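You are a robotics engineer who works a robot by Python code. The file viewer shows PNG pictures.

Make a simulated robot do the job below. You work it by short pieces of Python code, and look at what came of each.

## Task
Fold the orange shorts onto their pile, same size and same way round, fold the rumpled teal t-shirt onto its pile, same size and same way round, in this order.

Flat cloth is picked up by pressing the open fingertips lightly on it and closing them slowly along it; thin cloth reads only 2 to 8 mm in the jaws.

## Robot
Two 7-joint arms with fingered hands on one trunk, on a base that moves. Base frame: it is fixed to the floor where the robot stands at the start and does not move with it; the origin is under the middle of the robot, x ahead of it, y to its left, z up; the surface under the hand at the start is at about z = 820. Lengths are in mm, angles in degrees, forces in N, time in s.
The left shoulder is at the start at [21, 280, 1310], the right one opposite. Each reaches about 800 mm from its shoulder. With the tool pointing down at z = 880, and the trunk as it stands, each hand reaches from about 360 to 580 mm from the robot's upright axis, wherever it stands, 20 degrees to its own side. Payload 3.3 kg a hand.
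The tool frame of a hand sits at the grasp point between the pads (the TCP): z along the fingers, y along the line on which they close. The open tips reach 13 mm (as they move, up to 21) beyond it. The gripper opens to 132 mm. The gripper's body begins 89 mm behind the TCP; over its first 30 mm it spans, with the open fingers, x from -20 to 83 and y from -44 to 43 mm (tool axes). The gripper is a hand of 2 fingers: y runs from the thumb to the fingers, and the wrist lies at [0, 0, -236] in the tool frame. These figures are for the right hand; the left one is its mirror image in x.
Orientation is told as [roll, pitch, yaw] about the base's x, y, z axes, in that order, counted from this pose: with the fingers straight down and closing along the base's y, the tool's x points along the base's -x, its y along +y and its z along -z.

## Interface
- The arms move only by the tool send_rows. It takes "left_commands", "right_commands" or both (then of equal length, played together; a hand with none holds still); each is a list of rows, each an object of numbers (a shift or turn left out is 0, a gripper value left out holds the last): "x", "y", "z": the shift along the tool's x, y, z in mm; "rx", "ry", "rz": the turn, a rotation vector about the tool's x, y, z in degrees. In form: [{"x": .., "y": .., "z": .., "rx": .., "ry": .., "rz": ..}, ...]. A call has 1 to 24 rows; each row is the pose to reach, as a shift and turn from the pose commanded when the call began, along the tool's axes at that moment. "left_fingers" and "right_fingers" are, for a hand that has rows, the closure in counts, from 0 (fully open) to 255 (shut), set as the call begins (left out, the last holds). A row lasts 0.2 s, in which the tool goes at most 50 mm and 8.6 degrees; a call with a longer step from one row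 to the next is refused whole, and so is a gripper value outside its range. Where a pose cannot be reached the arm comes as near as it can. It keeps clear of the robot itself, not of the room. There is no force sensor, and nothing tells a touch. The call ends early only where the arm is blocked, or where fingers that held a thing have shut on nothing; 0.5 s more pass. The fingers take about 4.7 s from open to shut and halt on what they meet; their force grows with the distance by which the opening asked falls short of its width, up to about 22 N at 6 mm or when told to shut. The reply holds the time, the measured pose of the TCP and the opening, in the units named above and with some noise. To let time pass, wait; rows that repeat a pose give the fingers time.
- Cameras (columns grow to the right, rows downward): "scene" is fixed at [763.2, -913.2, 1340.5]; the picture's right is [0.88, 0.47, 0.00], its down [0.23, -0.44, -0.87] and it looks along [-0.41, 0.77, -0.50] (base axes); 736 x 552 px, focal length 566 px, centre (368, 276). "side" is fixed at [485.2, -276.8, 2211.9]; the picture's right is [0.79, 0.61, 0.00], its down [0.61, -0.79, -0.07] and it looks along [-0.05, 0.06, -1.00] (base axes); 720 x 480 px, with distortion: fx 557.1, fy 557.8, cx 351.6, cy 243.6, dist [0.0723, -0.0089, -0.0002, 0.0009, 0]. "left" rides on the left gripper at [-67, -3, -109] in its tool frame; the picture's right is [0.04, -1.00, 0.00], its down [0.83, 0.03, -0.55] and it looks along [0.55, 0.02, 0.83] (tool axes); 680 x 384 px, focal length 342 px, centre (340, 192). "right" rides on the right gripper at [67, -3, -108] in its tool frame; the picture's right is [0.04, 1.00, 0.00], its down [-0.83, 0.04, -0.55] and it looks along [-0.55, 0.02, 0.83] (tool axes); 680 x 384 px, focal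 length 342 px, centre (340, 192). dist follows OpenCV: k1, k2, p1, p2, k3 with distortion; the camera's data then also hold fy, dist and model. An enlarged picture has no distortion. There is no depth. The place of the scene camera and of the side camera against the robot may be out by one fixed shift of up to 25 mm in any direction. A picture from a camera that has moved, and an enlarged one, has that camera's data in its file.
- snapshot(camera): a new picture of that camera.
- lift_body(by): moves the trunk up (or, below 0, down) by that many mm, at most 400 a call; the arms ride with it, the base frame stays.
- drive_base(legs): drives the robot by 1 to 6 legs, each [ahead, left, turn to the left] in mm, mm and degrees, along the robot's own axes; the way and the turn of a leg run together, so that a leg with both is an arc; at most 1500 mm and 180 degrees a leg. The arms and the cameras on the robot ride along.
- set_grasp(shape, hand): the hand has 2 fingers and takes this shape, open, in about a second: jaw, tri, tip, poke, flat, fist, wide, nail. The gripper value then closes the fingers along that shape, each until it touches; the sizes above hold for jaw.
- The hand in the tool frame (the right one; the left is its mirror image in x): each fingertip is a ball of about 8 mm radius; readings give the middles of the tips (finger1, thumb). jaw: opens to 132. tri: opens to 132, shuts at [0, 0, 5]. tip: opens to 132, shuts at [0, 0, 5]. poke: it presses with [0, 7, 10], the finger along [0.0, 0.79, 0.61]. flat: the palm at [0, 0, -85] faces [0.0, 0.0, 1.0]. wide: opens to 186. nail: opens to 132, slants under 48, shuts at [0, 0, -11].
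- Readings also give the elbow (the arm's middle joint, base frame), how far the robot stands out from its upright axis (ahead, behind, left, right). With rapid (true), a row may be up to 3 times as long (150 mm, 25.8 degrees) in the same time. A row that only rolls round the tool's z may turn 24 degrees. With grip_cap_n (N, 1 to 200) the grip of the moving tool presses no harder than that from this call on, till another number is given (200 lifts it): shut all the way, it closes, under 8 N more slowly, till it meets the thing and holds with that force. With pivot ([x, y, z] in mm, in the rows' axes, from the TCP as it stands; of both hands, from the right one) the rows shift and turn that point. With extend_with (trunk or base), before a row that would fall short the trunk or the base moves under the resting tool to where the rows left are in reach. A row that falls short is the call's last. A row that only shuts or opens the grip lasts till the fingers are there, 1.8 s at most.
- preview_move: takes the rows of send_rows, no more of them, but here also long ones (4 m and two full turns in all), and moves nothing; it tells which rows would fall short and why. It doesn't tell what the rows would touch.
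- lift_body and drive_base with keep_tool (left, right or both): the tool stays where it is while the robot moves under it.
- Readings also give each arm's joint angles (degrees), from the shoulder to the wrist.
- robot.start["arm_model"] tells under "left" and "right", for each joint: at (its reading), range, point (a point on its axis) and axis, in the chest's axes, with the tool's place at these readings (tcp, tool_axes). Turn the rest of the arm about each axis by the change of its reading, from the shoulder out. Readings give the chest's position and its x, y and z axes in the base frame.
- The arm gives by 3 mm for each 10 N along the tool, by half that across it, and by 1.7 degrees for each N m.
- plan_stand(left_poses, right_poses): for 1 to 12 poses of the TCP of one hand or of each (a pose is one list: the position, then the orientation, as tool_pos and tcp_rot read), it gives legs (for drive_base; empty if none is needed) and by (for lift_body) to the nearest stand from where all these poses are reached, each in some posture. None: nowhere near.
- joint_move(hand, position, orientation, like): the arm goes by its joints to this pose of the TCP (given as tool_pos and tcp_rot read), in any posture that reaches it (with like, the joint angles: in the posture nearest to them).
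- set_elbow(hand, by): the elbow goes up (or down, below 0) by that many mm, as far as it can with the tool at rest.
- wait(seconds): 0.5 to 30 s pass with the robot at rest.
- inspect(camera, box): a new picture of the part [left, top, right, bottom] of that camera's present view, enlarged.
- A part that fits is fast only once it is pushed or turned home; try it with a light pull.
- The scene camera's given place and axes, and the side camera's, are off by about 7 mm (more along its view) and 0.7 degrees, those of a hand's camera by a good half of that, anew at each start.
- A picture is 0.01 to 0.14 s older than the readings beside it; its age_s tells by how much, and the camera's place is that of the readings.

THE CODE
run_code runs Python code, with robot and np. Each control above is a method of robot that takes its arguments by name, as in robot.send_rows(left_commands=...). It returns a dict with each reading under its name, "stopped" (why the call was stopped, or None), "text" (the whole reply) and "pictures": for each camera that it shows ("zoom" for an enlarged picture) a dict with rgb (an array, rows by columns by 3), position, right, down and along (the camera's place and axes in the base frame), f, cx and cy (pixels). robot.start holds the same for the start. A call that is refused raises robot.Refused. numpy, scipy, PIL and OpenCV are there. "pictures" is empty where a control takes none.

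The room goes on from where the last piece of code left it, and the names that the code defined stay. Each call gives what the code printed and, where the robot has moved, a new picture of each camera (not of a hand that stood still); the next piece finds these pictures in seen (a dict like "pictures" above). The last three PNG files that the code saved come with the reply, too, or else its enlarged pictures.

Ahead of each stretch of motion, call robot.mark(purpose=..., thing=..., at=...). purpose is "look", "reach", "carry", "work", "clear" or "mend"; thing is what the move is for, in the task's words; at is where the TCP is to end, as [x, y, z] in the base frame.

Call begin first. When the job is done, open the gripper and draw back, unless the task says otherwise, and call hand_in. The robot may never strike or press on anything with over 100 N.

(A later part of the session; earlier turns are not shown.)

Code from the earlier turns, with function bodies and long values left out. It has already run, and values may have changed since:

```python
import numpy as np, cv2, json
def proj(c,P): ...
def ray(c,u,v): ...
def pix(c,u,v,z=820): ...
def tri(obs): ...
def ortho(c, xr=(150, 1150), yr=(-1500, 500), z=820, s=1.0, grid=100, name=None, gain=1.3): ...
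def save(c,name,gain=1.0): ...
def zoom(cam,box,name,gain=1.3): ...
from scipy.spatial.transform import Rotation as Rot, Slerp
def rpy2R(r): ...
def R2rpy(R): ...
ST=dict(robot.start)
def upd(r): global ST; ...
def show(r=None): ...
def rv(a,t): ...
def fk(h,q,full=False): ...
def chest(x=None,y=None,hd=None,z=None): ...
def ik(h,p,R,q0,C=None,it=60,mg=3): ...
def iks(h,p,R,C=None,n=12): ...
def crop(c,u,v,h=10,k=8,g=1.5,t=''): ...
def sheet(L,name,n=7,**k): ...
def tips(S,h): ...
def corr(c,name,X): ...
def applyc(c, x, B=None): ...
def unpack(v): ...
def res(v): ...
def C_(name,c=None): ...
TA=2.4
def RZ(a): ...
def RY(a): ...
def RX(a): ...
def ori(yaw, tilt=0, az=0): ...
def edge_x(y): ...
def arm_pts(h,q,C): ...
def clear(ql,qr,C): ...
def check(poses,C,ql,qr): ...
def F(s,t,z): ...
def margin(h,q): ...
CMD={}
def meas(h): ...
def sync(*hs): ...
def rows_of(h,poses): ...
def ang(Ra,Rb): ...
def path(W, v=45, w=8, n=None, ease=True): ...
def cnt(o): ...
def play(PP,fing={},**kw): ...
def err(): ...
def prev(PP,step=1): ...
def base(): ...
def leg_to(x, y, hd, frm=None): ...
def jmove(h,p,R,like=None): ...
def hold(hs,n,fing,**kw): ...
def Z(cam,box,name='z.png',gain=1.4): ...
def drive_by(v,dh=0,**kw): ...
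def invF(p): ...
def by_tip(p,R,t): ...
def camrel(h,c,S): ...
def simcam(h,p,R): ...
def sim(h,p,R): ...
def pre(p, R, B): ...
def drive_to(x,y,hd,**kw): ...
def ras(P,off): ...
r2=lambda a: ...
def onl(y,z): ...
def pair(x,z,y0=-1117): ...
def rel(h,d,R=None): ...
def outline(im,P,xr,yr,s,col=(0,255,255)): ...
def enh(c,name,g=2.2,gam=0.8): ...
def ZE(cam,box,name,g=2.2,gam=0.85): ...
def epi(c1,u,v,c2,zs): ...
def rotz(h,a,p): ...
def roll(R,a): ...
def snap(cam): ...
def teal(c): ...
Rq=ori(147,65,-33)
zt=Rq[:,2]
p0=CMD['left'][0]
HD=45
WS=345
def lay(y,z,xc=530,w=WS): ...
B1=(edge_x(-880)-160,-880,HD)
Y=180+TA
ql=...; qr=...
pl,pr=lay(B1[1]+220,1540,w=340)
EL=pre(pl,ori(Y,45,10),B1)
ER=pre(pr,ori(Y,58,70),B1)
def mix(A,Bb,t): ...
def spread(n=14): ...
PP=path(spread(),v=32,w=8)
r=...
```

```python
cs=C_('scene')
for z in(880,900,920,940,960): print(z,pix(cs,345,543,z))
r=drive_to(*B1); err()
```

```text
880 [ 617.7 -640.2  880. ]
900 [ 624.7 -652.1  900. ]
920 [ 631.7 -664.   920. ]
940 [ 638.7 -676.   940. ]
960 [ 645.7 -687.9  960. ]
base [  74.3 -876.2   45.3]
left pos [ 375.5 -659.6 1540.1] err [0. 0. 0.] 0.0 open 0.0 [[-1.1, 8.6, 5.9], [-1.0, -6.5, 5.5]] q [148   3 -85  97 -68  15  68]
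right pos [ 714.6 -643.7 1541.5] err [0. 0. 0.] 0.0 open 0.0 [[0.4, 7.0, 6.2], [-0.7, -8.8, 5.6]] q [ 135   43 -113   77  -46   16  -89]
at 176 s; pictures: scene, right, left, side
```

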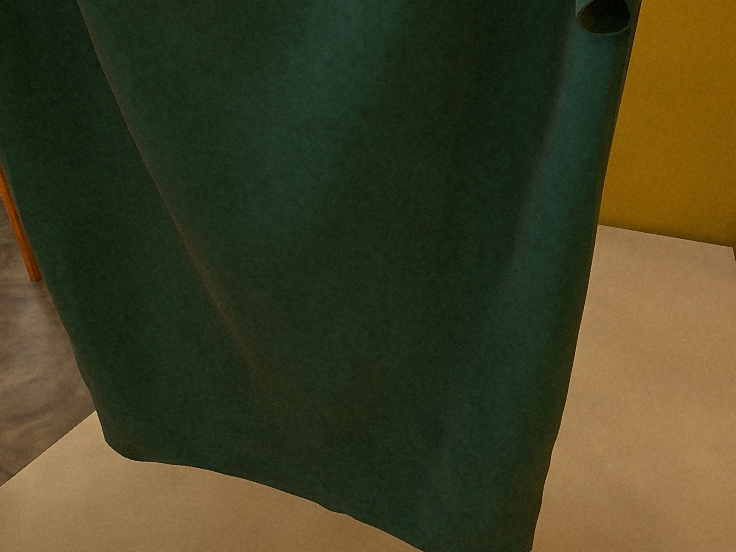

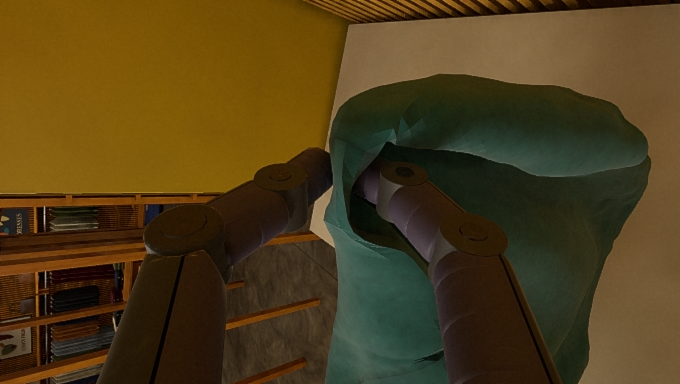

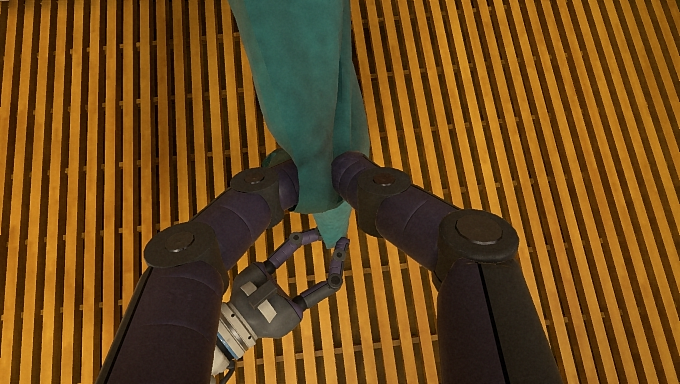

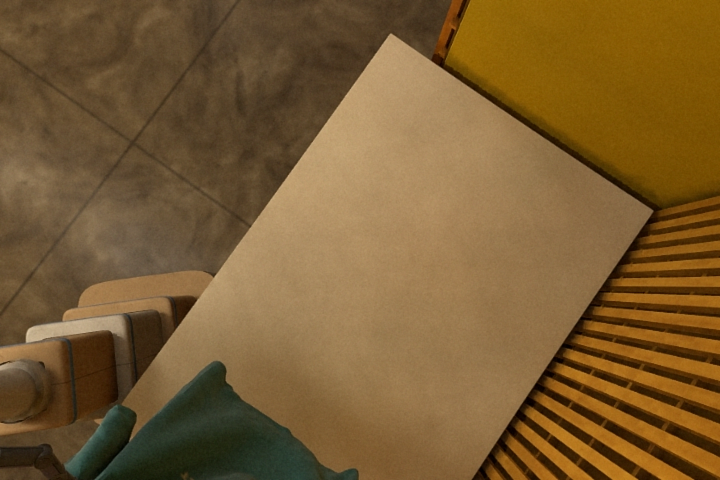

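```python
cs=C_('scene'); sd=C_('side')
def pixy(c,u,v,y):
    d=ray(c,u,v); return np.round(c['position']+(y-c['position'][1])/d[1]*d)
for y in(-670,-640,-610): print(y,[pixy(cs,*p,y) for p in((106,442),(135,460),(335,512),(425,551),(535,551))])
print(tri([(cs,108,445),(sd,218,362)]))
g=ZE('scene',[0,300,736,552],'a.png',3.5)
```

```text
-670 [array([ 362., -670.,  909.]), array([ 400., -670.,  903.]), array([ 627., -670.,  962.]), array([ 701., -670.,  965.]), array([ 772., -670., 1013.])]
-640 [array([ 311., -640.,  856.]), array([ 354., -640.,  850.]), array([ 608., -640.,  916.]), array([ 692., -640.,  919.]), array([ 771., -640.,  973.])]
-610 [array([ 260., -610.,  804.]), array([ 307., -610.,  796.]), array([ 590., -610.,  870.]), array([ 682., -610.,  873.]), array([ 770., -610.,  933.])]
(array([ 341.1, -631.6,  860.4]), [array([22.5, -1.3]), array([-9.8,  1.8])])
at 178 s; pictures: a.png
```

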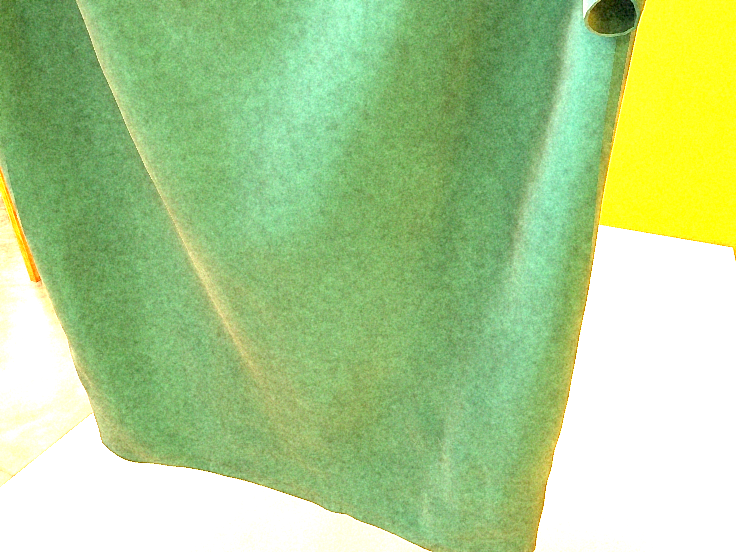

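```python
robot.mark(purpose='work',thing='teal t-shirt',at=[350,20,850])
by=base()[1]
def Wlay(L): 
    return {'left':[(lay(y,z,w=342)[0],Rl) for y,z,Rl,Rr in L],'right':[(lay(y,z,w=342)[1],Rr) for y,z,Rl,Rr in L]}
PP=path(Wlay([(by+205,1492,ori(Y,42,10),ori(Y,56,66)),(by+265,1440,ori(Y,36,15),ori(Y,54,60)),(by+335,1365,ori(Y,30,20),ori(Y,52,52))]),v=36)
r=prev(PP)
if 'every row' in r['text']: r=play(PP); err()
```

```text
every row is in reach
left fingertips at the last pose, as now bent (base frame): [[373.0, -556.0, 1358.0], [372.0, -540.0, 1361.0]]
right fingertips at the last pose, as now bent (base frame): [[716.0, -535.0, 1357.0], [711.0, -525.0, 1367.0]]
left pos [ 368.8 -548.4 1365. ] err [-0.5 -0.1  0. ] 0.2 open 0.0 [[-1.1, 8.6, 5.9], [-1.0, -6.5, 5.5]] q [ 128    6 -102  101  -65    7   57]
right pos [ 710.3 -534.4 1365.6] err [-0.7 -0.4  0.6] 0.1 open 0.0 [[0.2, 5.4, 6.2], [-0.7, -8.8, 5.6]] q [ 114   20 -118   69  -42   -9  -85]
at 181 s; pictures: scene, right, left, side
```

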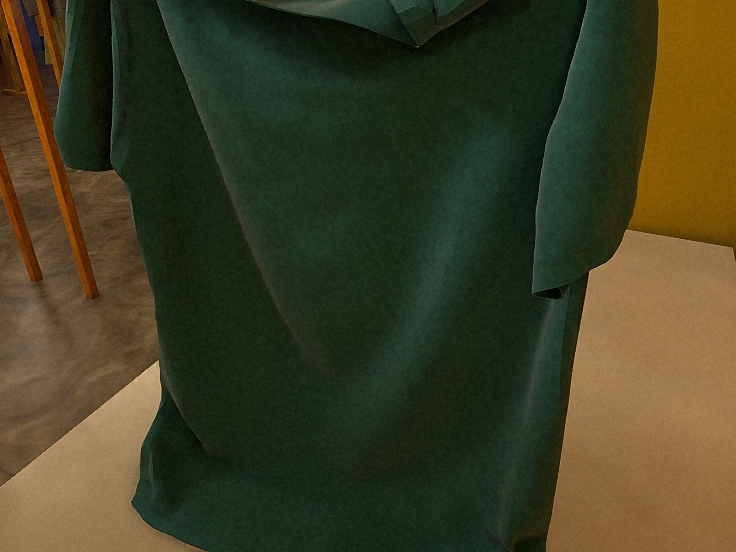

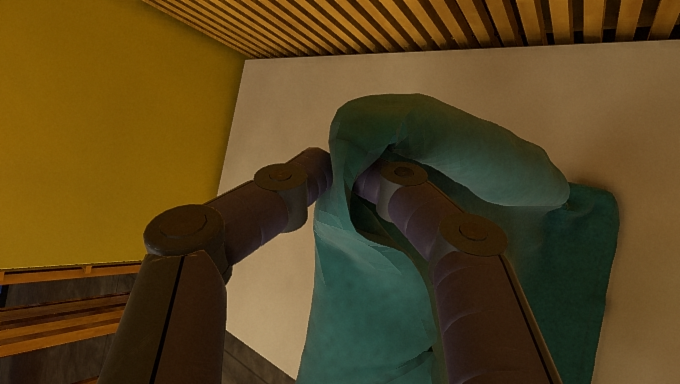

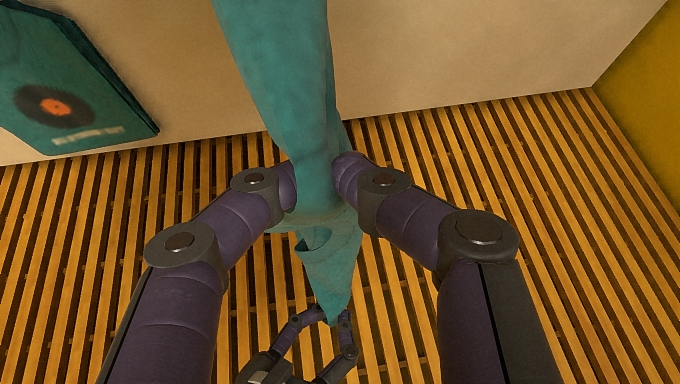

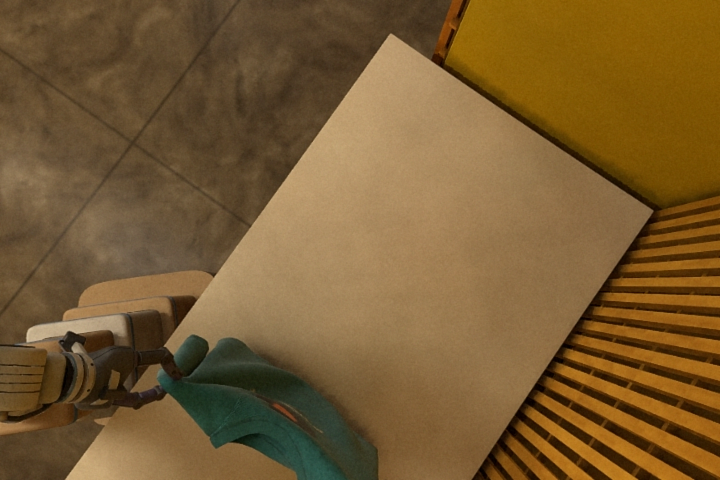

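```python
r=drive_by(RZ(TA)@np.array([0,190,0])); by=base()[1]; print(base())
def Wlay(L,xc=530): 
    return {'left':[(lay(y,z,xc,w)[0],Rl) for y,z,w,Rl,Rr in L],'right':[(lay(y,z,xc,w)[1],Rr) for y,z,w,Rl,Rr in L]}
PP=path(Wlay([(by+335,1190,376,ori(Y,12,10),ori(Y,48,35))],xc=524),v=36)
r=prev(PP)
if 'every row' in r['text']: r=play(PP); err()
```

```text
(np.float64(68.47662314286075), np.float64(-681.2833324618227), np.float64(45.36462668237602))
every row is in reach
left fingertips at the last pose, as now bent (base frame): [[341.0, -363.0, 1184.0], [340.0, -347.0, 1184.0]]
right fingertips at the last pose, as now bent (base frame): [[719.0, -341.0, 1183.0], [716.0, -329.0, 1190.0]]
left pos [ 338.  -354.2 1190. ] err [-0.1 -0.   0. ] 0.2 open 0.0 [[0.2, 10.1, 6.0], [-1.0, -6.5, 5.5]] q [ 108    1 -113   90  -60    8   48]
right pos [ 713.6 -337.5 1189.9] err [-0.2  0.9 -0.1] 0.1 open 0.0 [[0.2, 5.4, 6.2], [-0.7, -8.8, 5.6]] q [  93    4 -126   47  -40  -16  -86]
at 189 s; pictures: scene, right, left, side
```

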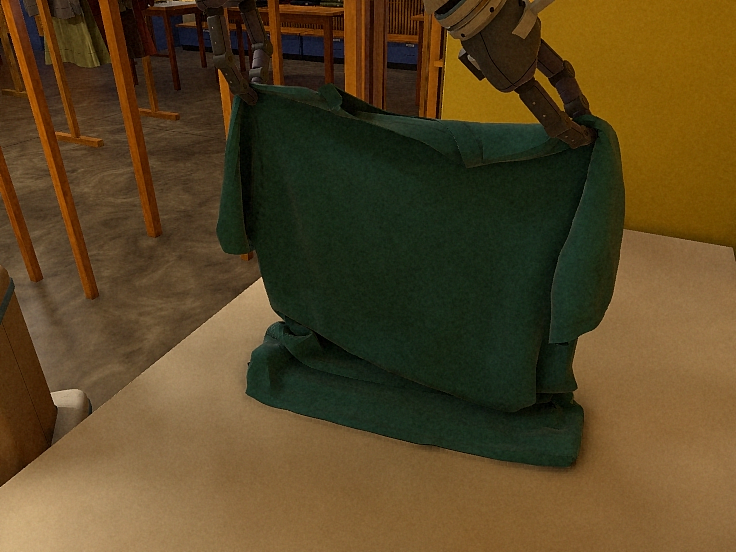

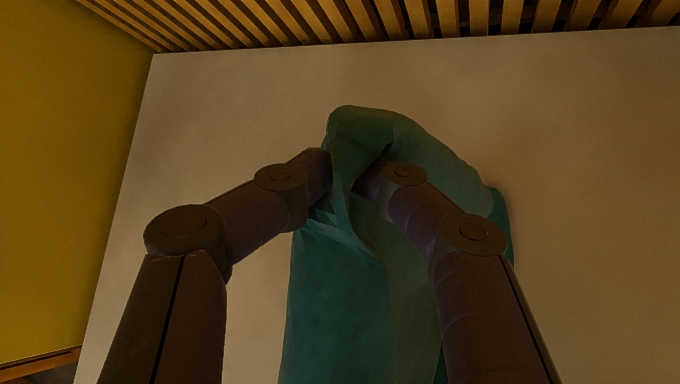

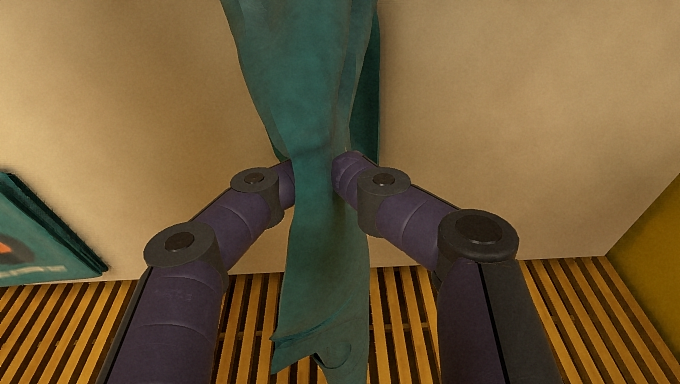

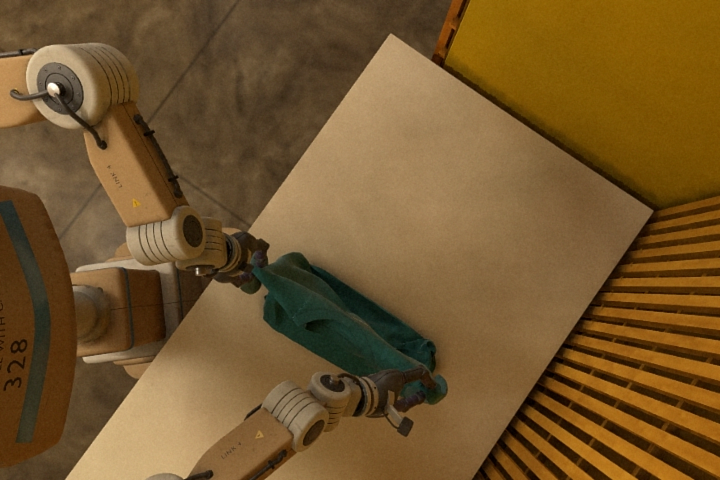

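```python
g1=ZE('scene',[230,290,430,440],'a.png',3.6)
g2=ZE('scene',[400,340,600,490],'b.png',3.6)
cs=C_('scene')
print([pix(cs,*p,823) for p in((247,395),(350,430),(450,452),(575,465),(583,410))])
```

```text
[array([ 377.5, -477. ,  823. ]), array([ 528.9, -469.6,  823. ]), array([ 650.5, -446.3,  823. ]), array([ 785.1, -398.5,  823. ]), array([ 778.7, -300.9,  823. ])]
at 190 s; pictures: a.png, b.png
```

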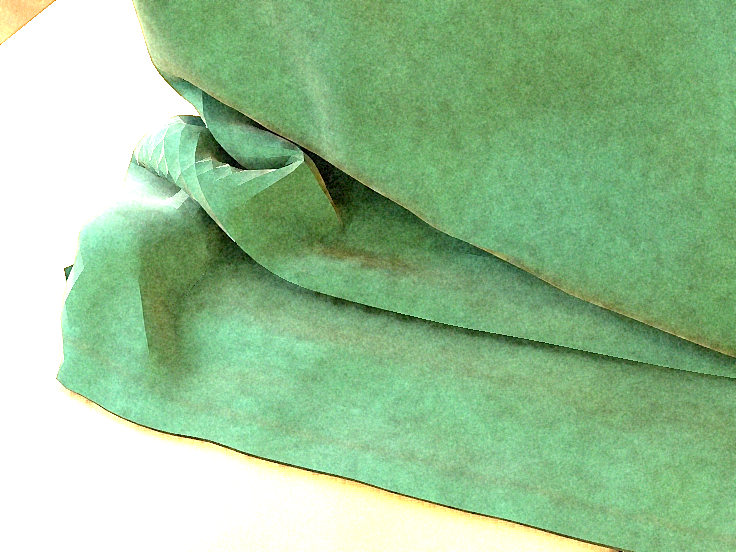

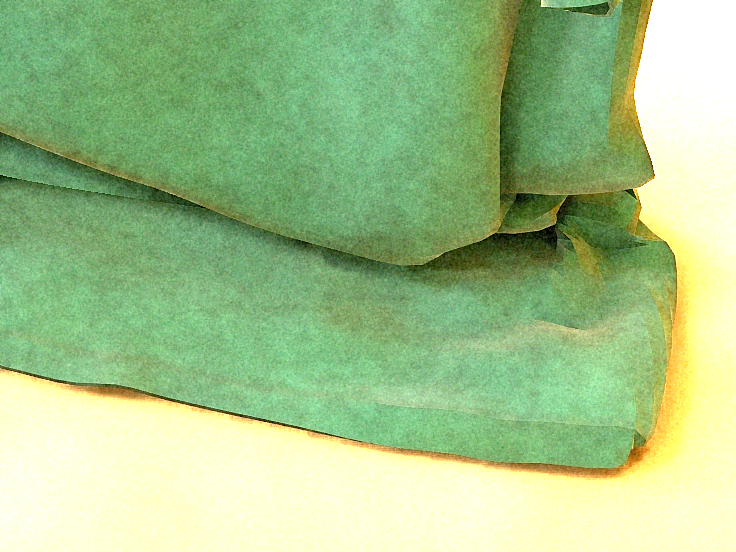

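```python
robot.mark(purpose='mend',thing='teal t-shirt',at=[350,-620,1520])
PP=path(Wlay([(by+300,1350,380,ori(Y,28,15),ori(Y,52,50)),(by+205,1525,380,ori(Y,44,10),ori(Y,58,68))],xc=528),v=40)
r=prev(PP)
if 'every row' in r['text']:
    r=play(PP); err()
    g1=ZE('scene',[130,250,620,552],'a.png',3.4)
```

```text
every row is in reach
left fingertips at the last pose, as now bent (base frame): [[351.0, -494.0, 1520.0], [349.0, -477.0, 1521.0]]
right fingertips at the last pose, as now bent (base frame): [[729.0, -467.0, 1517.0], [725.0, -460.0, 1529.0]]
left pos [ 345.6 -484.7 1524.7] err [ 0.  -0.5 -0.3] 0.2 open 0.0 [[-0.1, 9.4, 6.6], [-1.0, -6.5, 5.5]] q [147   4 -82 104 -70  14  74]
right pos [ 724.6 -469.5 1525.2] err [-0.6 -1.2  0.2] 0.1 open 0.0 [[0.2, 5.4, 6.2], [-0.7, -8.8, 5.6]] q [ 130   47 -106   79  -51   11  -95]
at 194 s; pictures: scene, right, left, side, a.png
```

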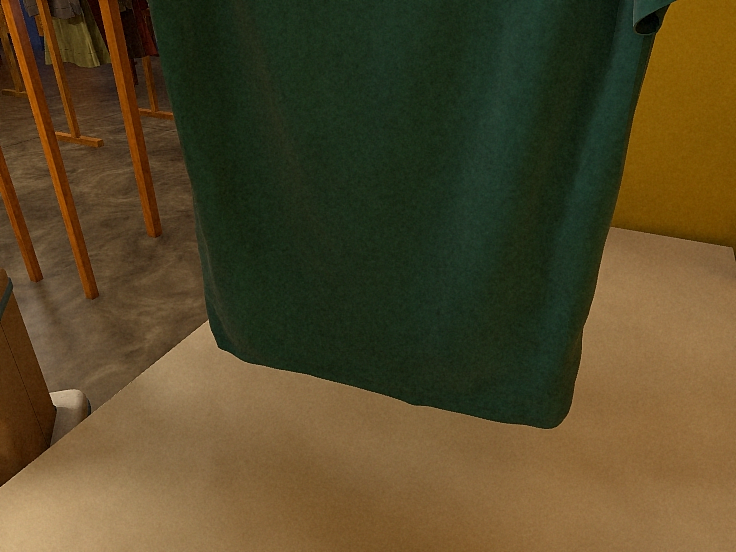

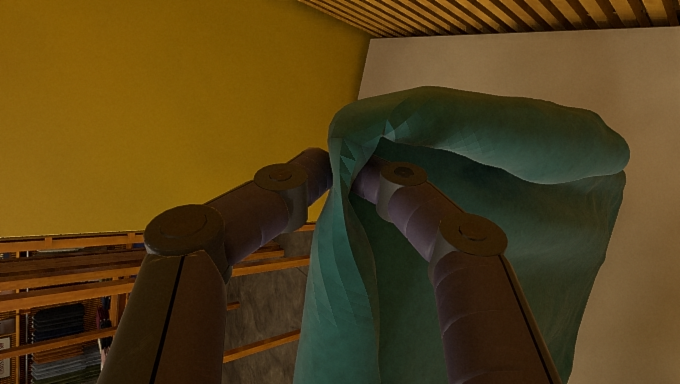

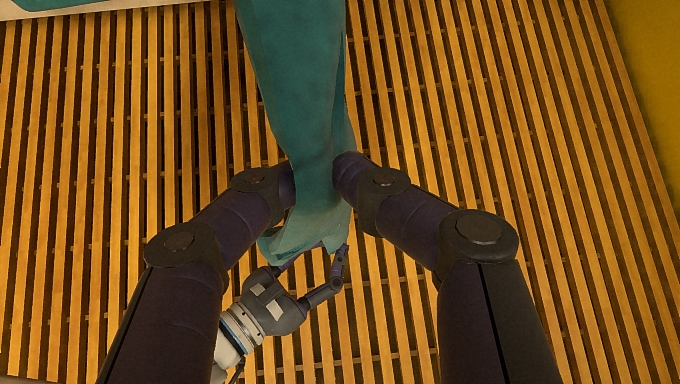

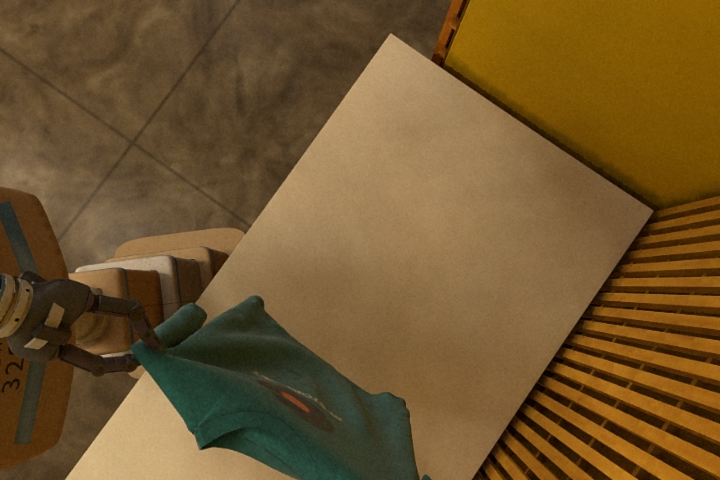

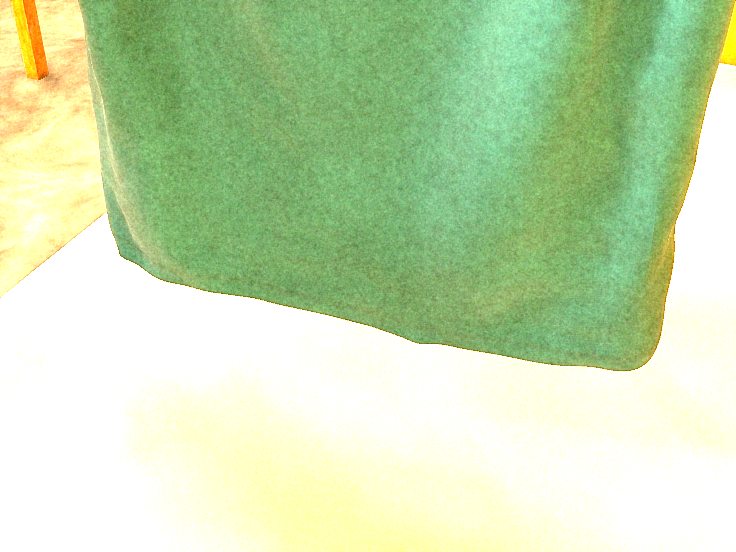

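```python
cs=C_('scene'); sd=C_('side')
for y in(-500,-470,-440): print(y,[pixy(cs,*p,y).tolist() for p in((218,347),(250,362),(415,405),(550,428),(583,330))])
g1=ZE('side',[220,280,440,450],'a.png',2.8)
g2=ZE('scene',[440,320,610,450],'b.png',4.2)
g3=ZE('scene',[190,280,360,410],'c.png',4.2)
```

```text
-500 [[362.0, -500.0, 913.0], [410.0, -500.0, 907.0], [623.0, -500.0, 930.0], [755.0, -500.0, 958.0], [763.0, -500.0, 1070.0]]
-470 [[332.0, -470.0, 882.0], [384.0, -470.0, 876.0], [612.0, -470.0, 900.0], [754.0, -470.0, 931.0], [762.0, -470.0, 1051.0]]
-440 [[302.0, -440.0, 851.0], [357.0, -440.0, 844.0], [601.0, -440.0, 870.0], [752.0, -440.0, 903.0], [761.0, -440.0, 1032.0]]
at 196 s; pictures: a.png, b.png, c.png
```

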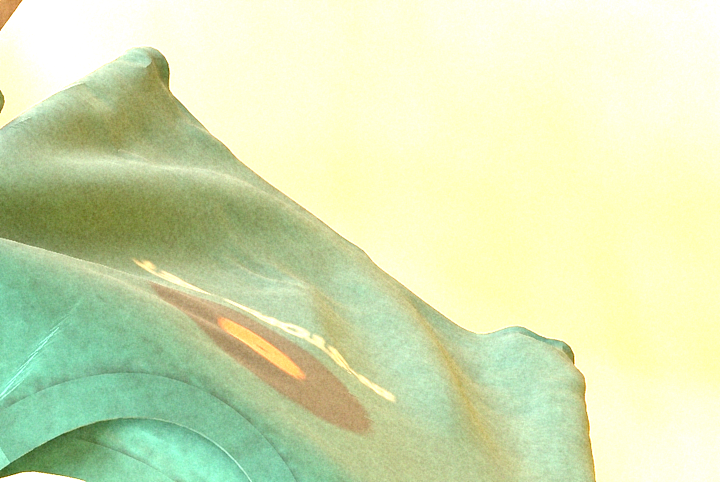

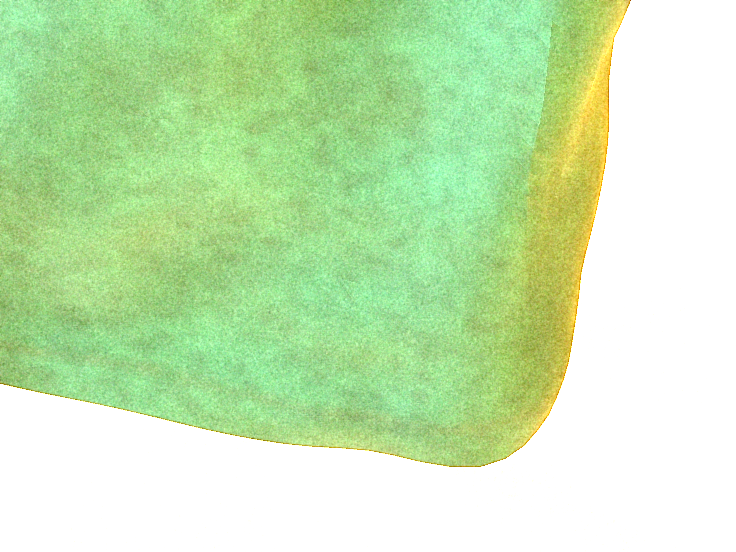

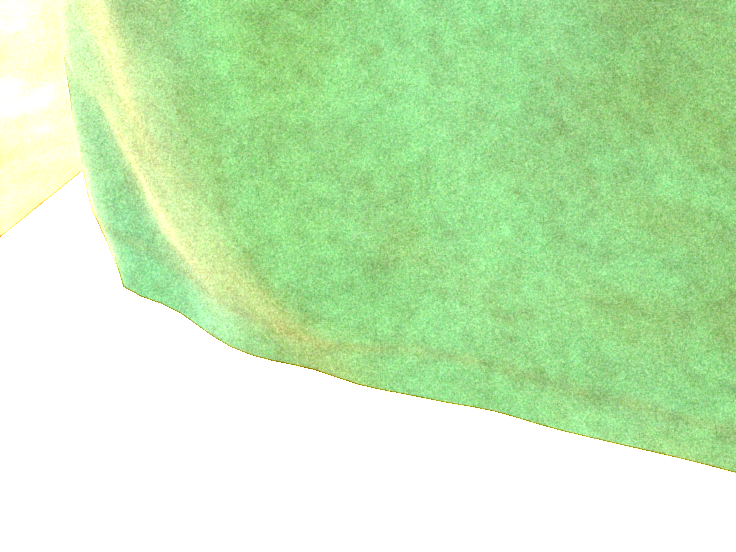

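```python
ql,qr=ST['left_joint angles'],ST['right_joint angles']
b=base()
for dy,z,zc,Rl,Rr in((195,1450,1475,ori(Y,38,5),ori(Y,56,64)),(405,1245,1475,ori(Y,25,35),ori(Y,58,48)),(195,1245,1475,ori(Y,30,-25),ori(Y,52,40)),(195,1245,1330,ori(Y,30,-15),ori(Y,52,50)),(405,1045,1330,ori(Y,20,35),ori(Y,56,45)),(195,1045,1130,ori(Y,30,-15),ori(Y,52,50)),(405,850,1130,ori(Y,15,20),ori(Y,52,40))):
    pl,pr=lay(b[1]+dy,z,524,380); ql,qr=check([(pl,Rl,pr,Rr)],chest(b[0]+8,b[1],b[2],zc),ql,qr)
```

```text
[0. 0. 0. 0.] [139   2 -83 112 -68  10  80] [ 125   53 -108   93  -47   -1  -93] [261.  59. 183. 595.]
[0. 0. 0. 0.] [ 115   10 -112  101  -64   -5   48] [  90    3 -117   39  -27  -17  -96] [206.  80.  79. 427.]
[0. 0. 0. 0.] [106   5 -99 114 -54  -7  67] [ 105   41 -121   99  -40  -37  -89] [207.  77. 160. 435.]
[0. 0. 0. 0.] [126   5 -86 109 -64  12  73] [ 122   47 -112   98  -51  -16  -88] [234.  60. 168. 435.]
[0. 0. 1. 0.] [ 107    8 -114   94  -62   -4   43] [  79   -9 -119   11  -25   -7 -102] [186.  84.  53. 230.]
[ 0.  0. 69. 14.] [125   5 -85 109 -65  12  73] [ 112   12  -79    5  -75   -1 -146] [206.  59.  82. 250.]
[0. 0. 6. 0.] [ 106   10 -112   88  -62    4   37] [  72   -6  -54   19  -12  -37 -169] [187.  89.  57.  42.]
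at 196 s; pictures: none, as the robot has not moved
```

```python
r=drive_to(edge_x(-812)-155,-812,HD)
r=upd(robot.lift_body(by=-72)); sync(); err()
robot.mark(purpose='work',thing='teal t-shirt',at=[325,0,850])
def stroke(z1,dy1,Rl,Rr,xc=520,v=36):
    by=base()[1]
    PP=path(Wlay([(by+dy1,z1,380,Rl,Rr)],xc=xc),v=v); r=prev(PP)
    if 'every row' in r['text']: play(PP); err(); return True
stroke(1255,385,ori(Y,25,30),ori(Y,57,50))
```

```text
base [  72.6 -810.2   44.8]
left pos [ 352.  -613.2 1452.7] err [0. 0. 0.] 0.0 open 0.0 [[-0.1, 9.4, 6.6], [-1.0, -6.5, 5.5]] q [138   1 -70 102 -84   9  70]
right pos [ 731.5 -601.6 1453.8] err [0. 0. 0.] 0.0 open 0.0 [[0.2, 5.4, 6.2], [-0.7, -8.8, 5.6]] q [ 118   48  -82   75  -64    3 -104]
every row is in reach
left fingertips at the last pose, as now bent (base frame): [[338.0, -439.0, 1248.0], [337.0, -424.0, 1251.0]]
right fingertips at the last pose, as now bent (base frame): [[720.0, -416.0, 1247.0], [715.0, -407.0, 1257.0]]
left pos [ 335.8 -431.6 1255.5] err [0.4 0.7 0.5] 0.2 open 0.0 [[-0.1, 9.4, 6.6], [-1.0, -6.5, 5.5]] q [ 125   11 -106  102  -68    7   51]
right pos [ 715.2 -415.4 1254. ] err [ 0.1  1.  -1. ] 0.1 open 0.0 [[0.2, 5.4, 6.2], [-0.7, -8.8, 5.6]] q [  96   13  -96   52  -40  -22 -107]
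at 204 s; pictures: scene, right, left, side
```

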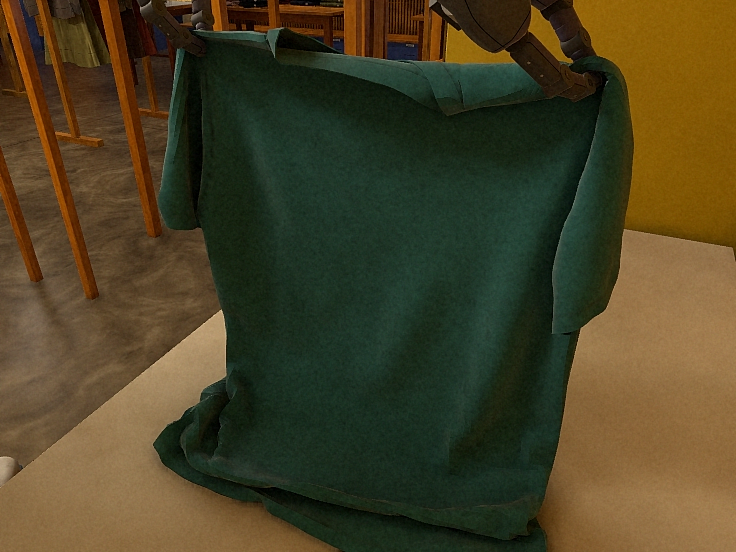

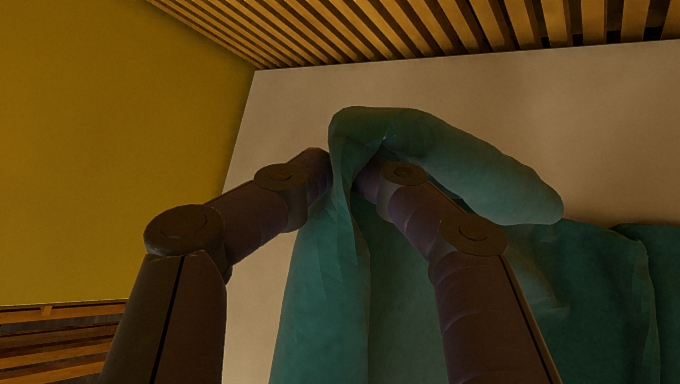

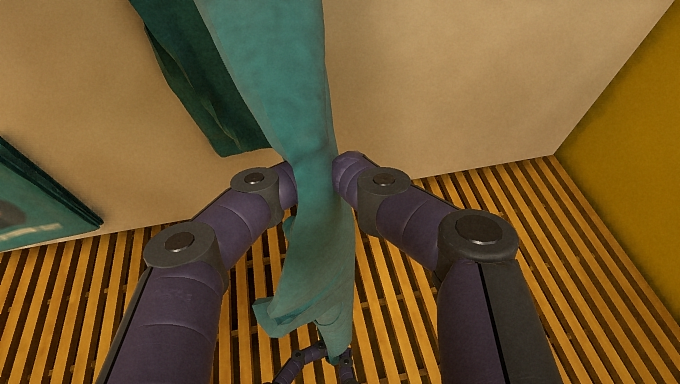

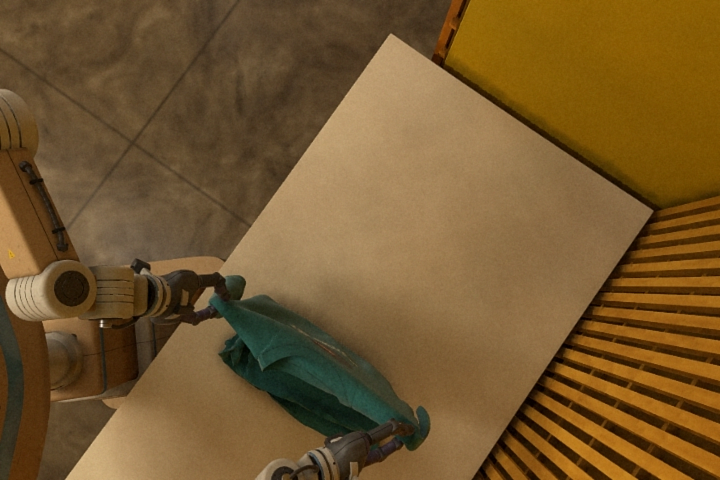

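```python
robot.mark(purpose='mend',thing='teal t-shirt',at=[335,-430,1305])
by=base()[1]
PP=path(Wlay([(by+235,1412,380,ori(Y,38,15),ori(Y,58,62))],xc=522),v=36); r=prev(PP)
if 'every row' in r['text']:
    play(PP); g1=ZE('scene',[80,330,620,552],'a.png',3.4)
    stroke(1308,388,ori(Y,28,30),ori(Y,58,50),v=24)
```

```text
every row is in reach
left fingertips at the last pose, as now bent (base frame): [[348.0, -587.0, 1406.0], [346.0, -571.0, 1408.0]]
right fingertips at the last pose, as now bent (base frame): [[727.0, -562.0, 1403.0], [723.0, -555.0, 1415.0]]
every row is in reach
left fingertips at the last pose, as now bent (base frame): [[338.0, -436.0, 1301.0], [337.0, -420.0, 1304.0]]
right fingertips at the last pose, as now bent (base frame): [[720.0, -412.0, 1300.0], [715.0, -403.0, 1310.0]]
left pos [ 334.9 -427.5 1307.7] err [-0.3  1.3 -0.3] 0.1 open 0.0 [[-0.1, 9.4, 6.6], [-1.0, -6.5, 5.5]] q [ 131   12 -103  102  -70   10   50]
right pos [ 713.7 -411.9 1308.5] err [-1.2  1.   0.5] 0.2 open 0.0 [[0.2, 5.4, 6.2], [-0.7, -8.8, 5.6]] q [ 101   12  -94   50  -44  -21 -106]
at 213 s; pictures: scene, right, left, side, a.png
```

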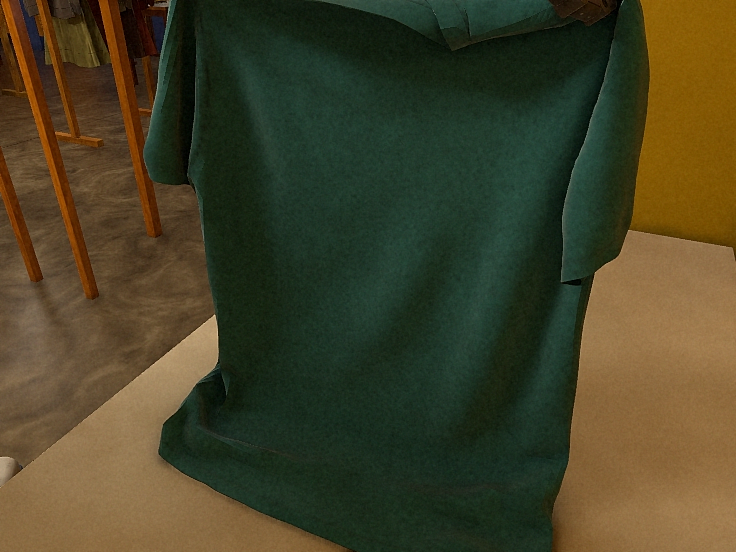

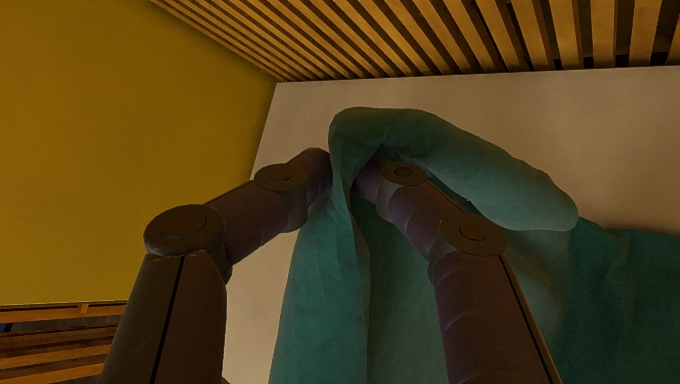

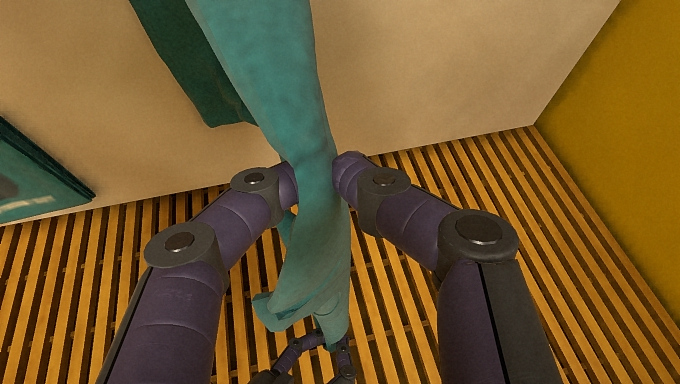

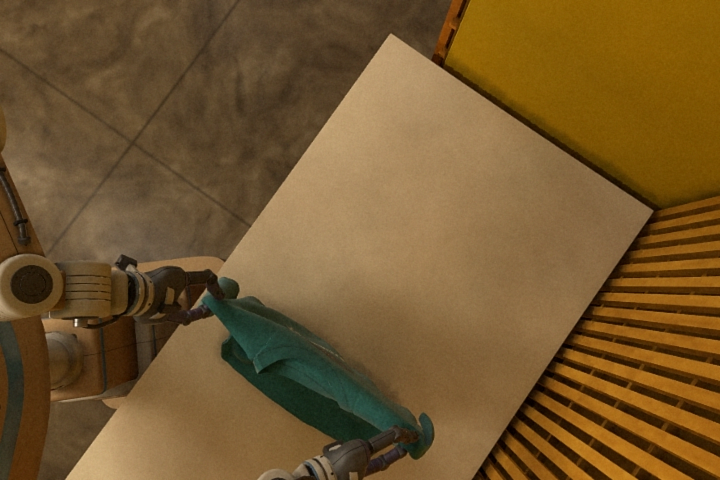

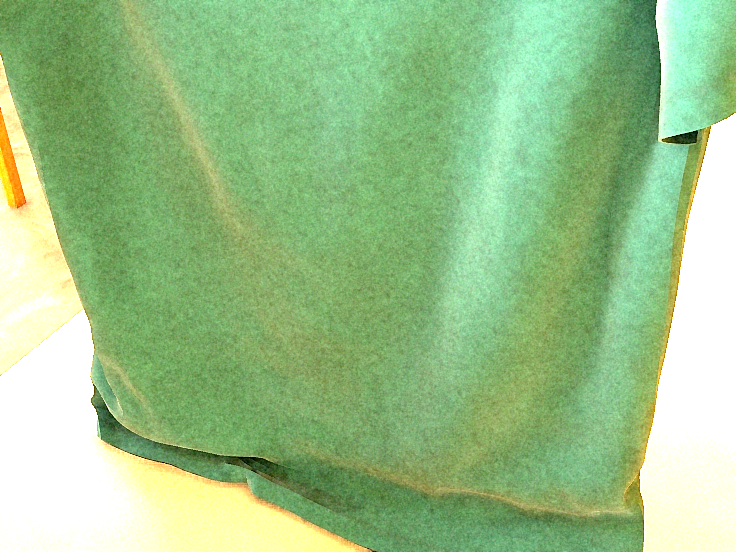

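```python
robot.mark(purpose='work',thing='teal t-shirt',at=[325,-220,1115])
def catchup(dy,dz):
    x,y,h=base(); r=drive_to(edge_x(y+dy)-155,y+dy,HD,keep_tool='both')
    if dz:
        r=upd(robot.lift_body(by=dz,keep_tool='both')); sync()
        if r['stopped']: print(r['stopped'])
    err()
catchup(192,-150)
stroke(1118,388,ori(Y,24,30),ori(Y,57,50),v=30)
```

```text
base [  66.7 -619.7   45. ]
left pos [ 336.5 -430.4 1308.9] err [0. 0. 0.] 0.0 open 0.0 [[-0.1, 9.4, 6.6], [-1.0, -6.5, 5.5]] q [158 -15 -91  71 -83  41  50]
right pos [ 714.5 -415.5 1308.8] err [0. 0. 0.] 0.0 open 0.0 [[0.2, 5.4, 6.2], [-0.7, -8.8, 5.6]] q [123  44 -85  86 -73 -14 -97]
every row is in reach
left fingertips at the last pose, as now bent (base frame): [[329.0, -245.0, 1110.0], [328.0, -229.0, 1113.0]]
right fingertips at the last pose, as now bent (base frame): [[713.0, -221.0, 1109.0], [708.0, -212.0, 1118.0]]
left pos [ 326.3 -237.3 1117.4] err [-0.9  0.7 -0.6] 0.2 open 0.0 [[-0.1, 9.4, 6.6], [-1.0, -6.5, 5.5]] q [ 133   10 -113  102  -61   13   52]
right pos [ 708.2 -220.9 1116.3] err [ 1.3  1.2 -1.7] 0.3 open 0.0 [[0.2, 5.4, 6.2], [-0.7, -8.8, 5.6]] q [  98   13  -96   51  -41  -22 -106]
at 226 s; pictures: scene, right, left, side
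```

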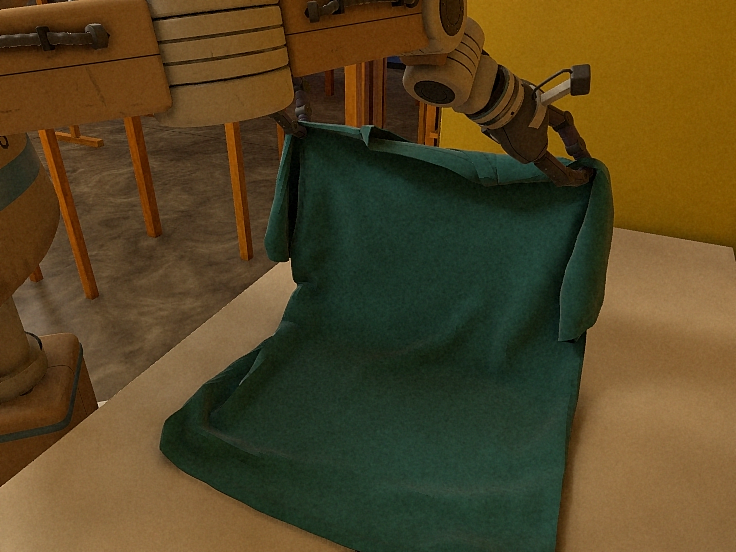

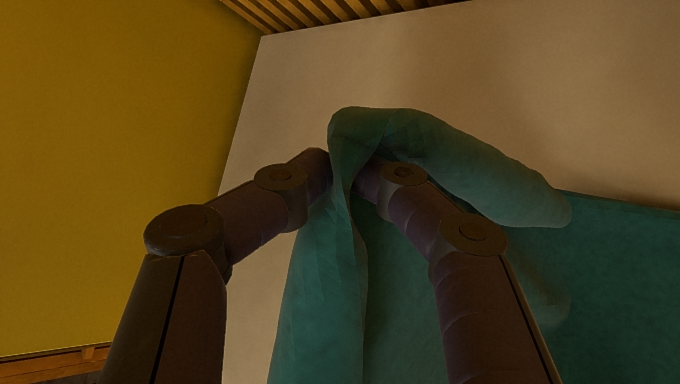

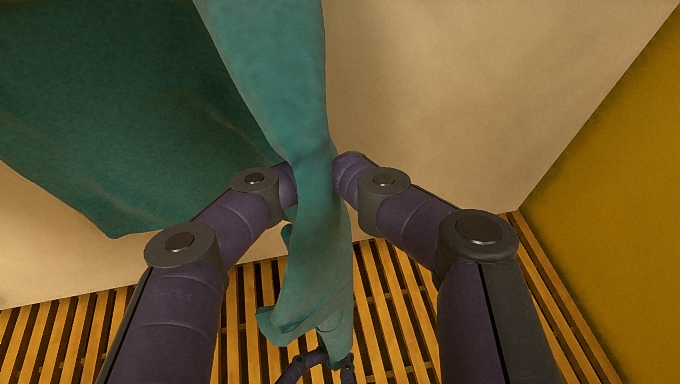

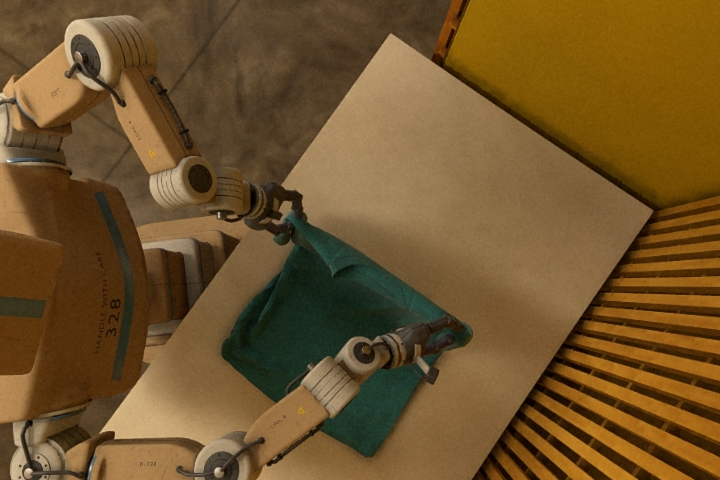

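```python
robot.mark(purpose='work',thing='teal t-shirt',at=[315,20,850])
catchup(192,-105)
stroke(930,388,ori(Y,18,25),ori(Y,54,45),v=30)
```

```text
base [  58.3 -448.3   45.2]
left pos [ 325.8 -236.5 1118.3] err [0. 0. 0.] 0.0 open 0.0 [[-0.1, 9.4, 6.6], [-1.0, -6.5, 5.5]] q [150 -10 -93  90 -73  32  65]
right pos [ 705.8 -219.9 1117. ] err [0. 0. 0.] 0.0 open 0.0 [[0.2, 5.4, 6.2], [-0.7, -8.8, 5.6]] q [114  46 -88  94 -64 -22 -94]
every row is in reach
left fingertips at the last pose, as now bent (base frame): [[322.0, -72.0, 922.0], [321.0, -56.0, 924.0]]
right fingertips at the last pose, as now bent (base frame): [[705.0, -48.0, 922.0], [701.0, -38.0, 931.0]]
left pos [319.5 -64.1 928.6] err [-0.4  0.2 -1.4] 0.3 open 0.0 [[-0.1, 9.4, 6.6], [-1.0, -6.5, 5.5]] q [ 123    8 -117   98  -57   10   48]
right pos [699.6 -47.2 929.5] err [-0.   1.2 -0.5] 0.2 open 0.0 [[0.2, 5.4, 6.2], [-0.7, -8.8, 5.6]] q [  92    7 -100   43  -37  -25 -108]
at 237 s; pictures: scene, right, left, side
```

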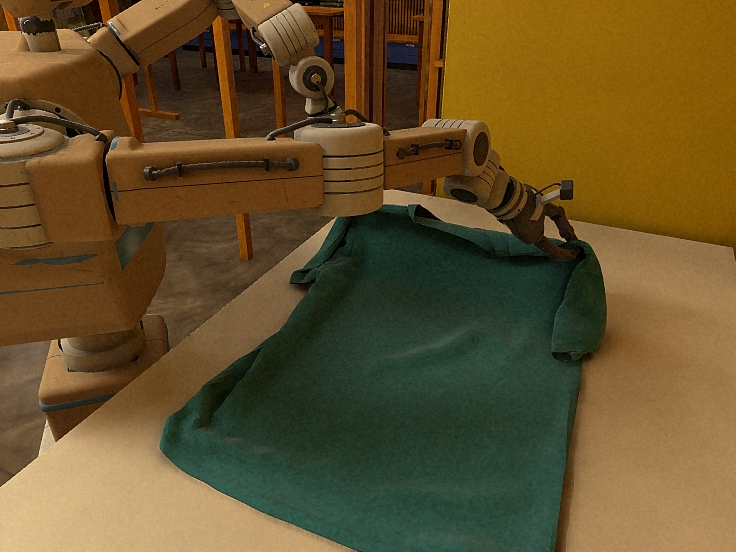

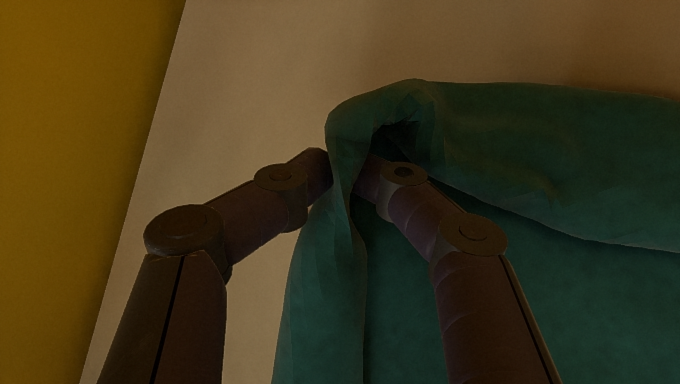

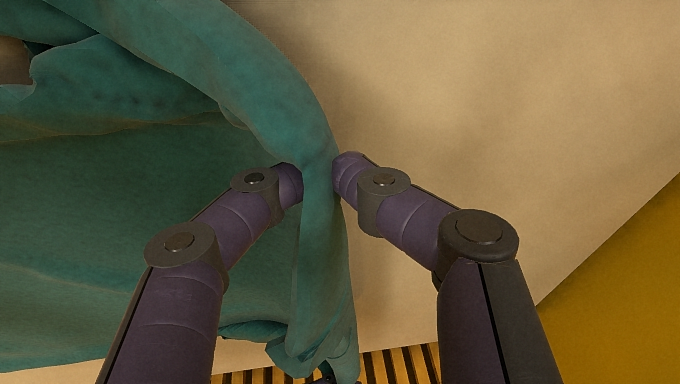

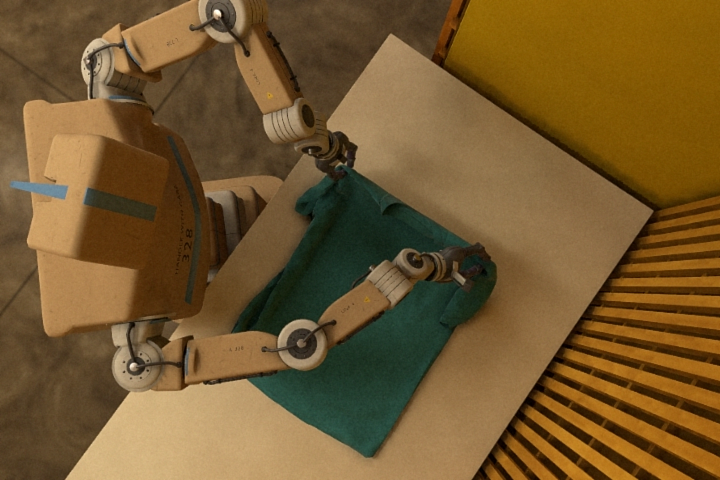

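```python
r=drive_by(RZ(TA)@np.array([0,75,0])); print(base())
PP=path(Wlay([(base()[1]+395,880,378,ori(Y,12,0),ori(Y,54,45))],xc=520),v=25); r=prev(PP)
if 'every row' in r['text']: play(PP); err()
b=base()
for d in(150,190,230):
    C=chest(edge_x(b[1]+d)-155,b[1]+d,HD,1148); pl,pr=lay(30,850,520,372)
    check([(pl,ori(Y,35,-75),pr,ori(Y,t,az)) for t,az in((48,-5),(52,-20))],C,ST['left_joint angles'],ST['right_joint angles'])
```

```text
(np.float64(58.56971257195168), np.float64(-367.5674288735488), np.float64(45.210883853399814))
every row is in reach
left fingertips at the last pose, as now bent (base frame): [[319.0, 11.0, 874.0], [319.0, 27.0, 874.0]]
right fingertips at the last pose, as now bent (base frame): [[700.0, 34.0, 873.0], [696.0, 44.0, 882.0]]
left pos [317.3  19.8 880.3] err [-0.1  0.3  0.3] 0.3 open 0.0 [[0.0, 9.9, 6.8], [-0.2, -6.6, 5.2]] q [ 115    8 -120   88  -54   16   40]
right pos [694.9  35.4 880.9] err [-0.2  0.1  0.9] 0.1 open 0.0 [[0.2, 5.4, 6.2], [-0.7, -8.8, 5.6]] q [  86    2 -102   34  -30  -22 -111]
[0. 0. 0. 0.] [  96    7 -112   78  -42   34   40] [  80  -12  -83    5  -52  -51 -138] [130.  87.  52.  45.]
[ 0.  0. 25.  3.] [  96    7 -112   78  -42   34   40] [  76  -12  -64    9  -26  -77 -169] [122.  87.  51.  53.]
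[0. 0. 0. 0.] [  95    4 -110   82  -42   29   45] [  85    0 -103   36  -75  -40 -101] [130.  82.  71.  45.]
[0. 0. 0. 0.] [  95    4 -110   82  -42   29   45] [  76  -10  -67    7  -38  -74 -160] [125.  82.  53.  40.]
[0. 0. 0. 0.] [  94    1 -108   85  -42   24   50] [  88    9 -109   56  -81  -38  -87] [130.  75.  90.  45.]
[0. 0. 0. 0.] [  94    1 -108   85  -42   24   50] [  81  -12 -100    5  -73  -44 -121] [104.  75.  50.  40.]
at 243 s; pictures: scene, right, left, side
```

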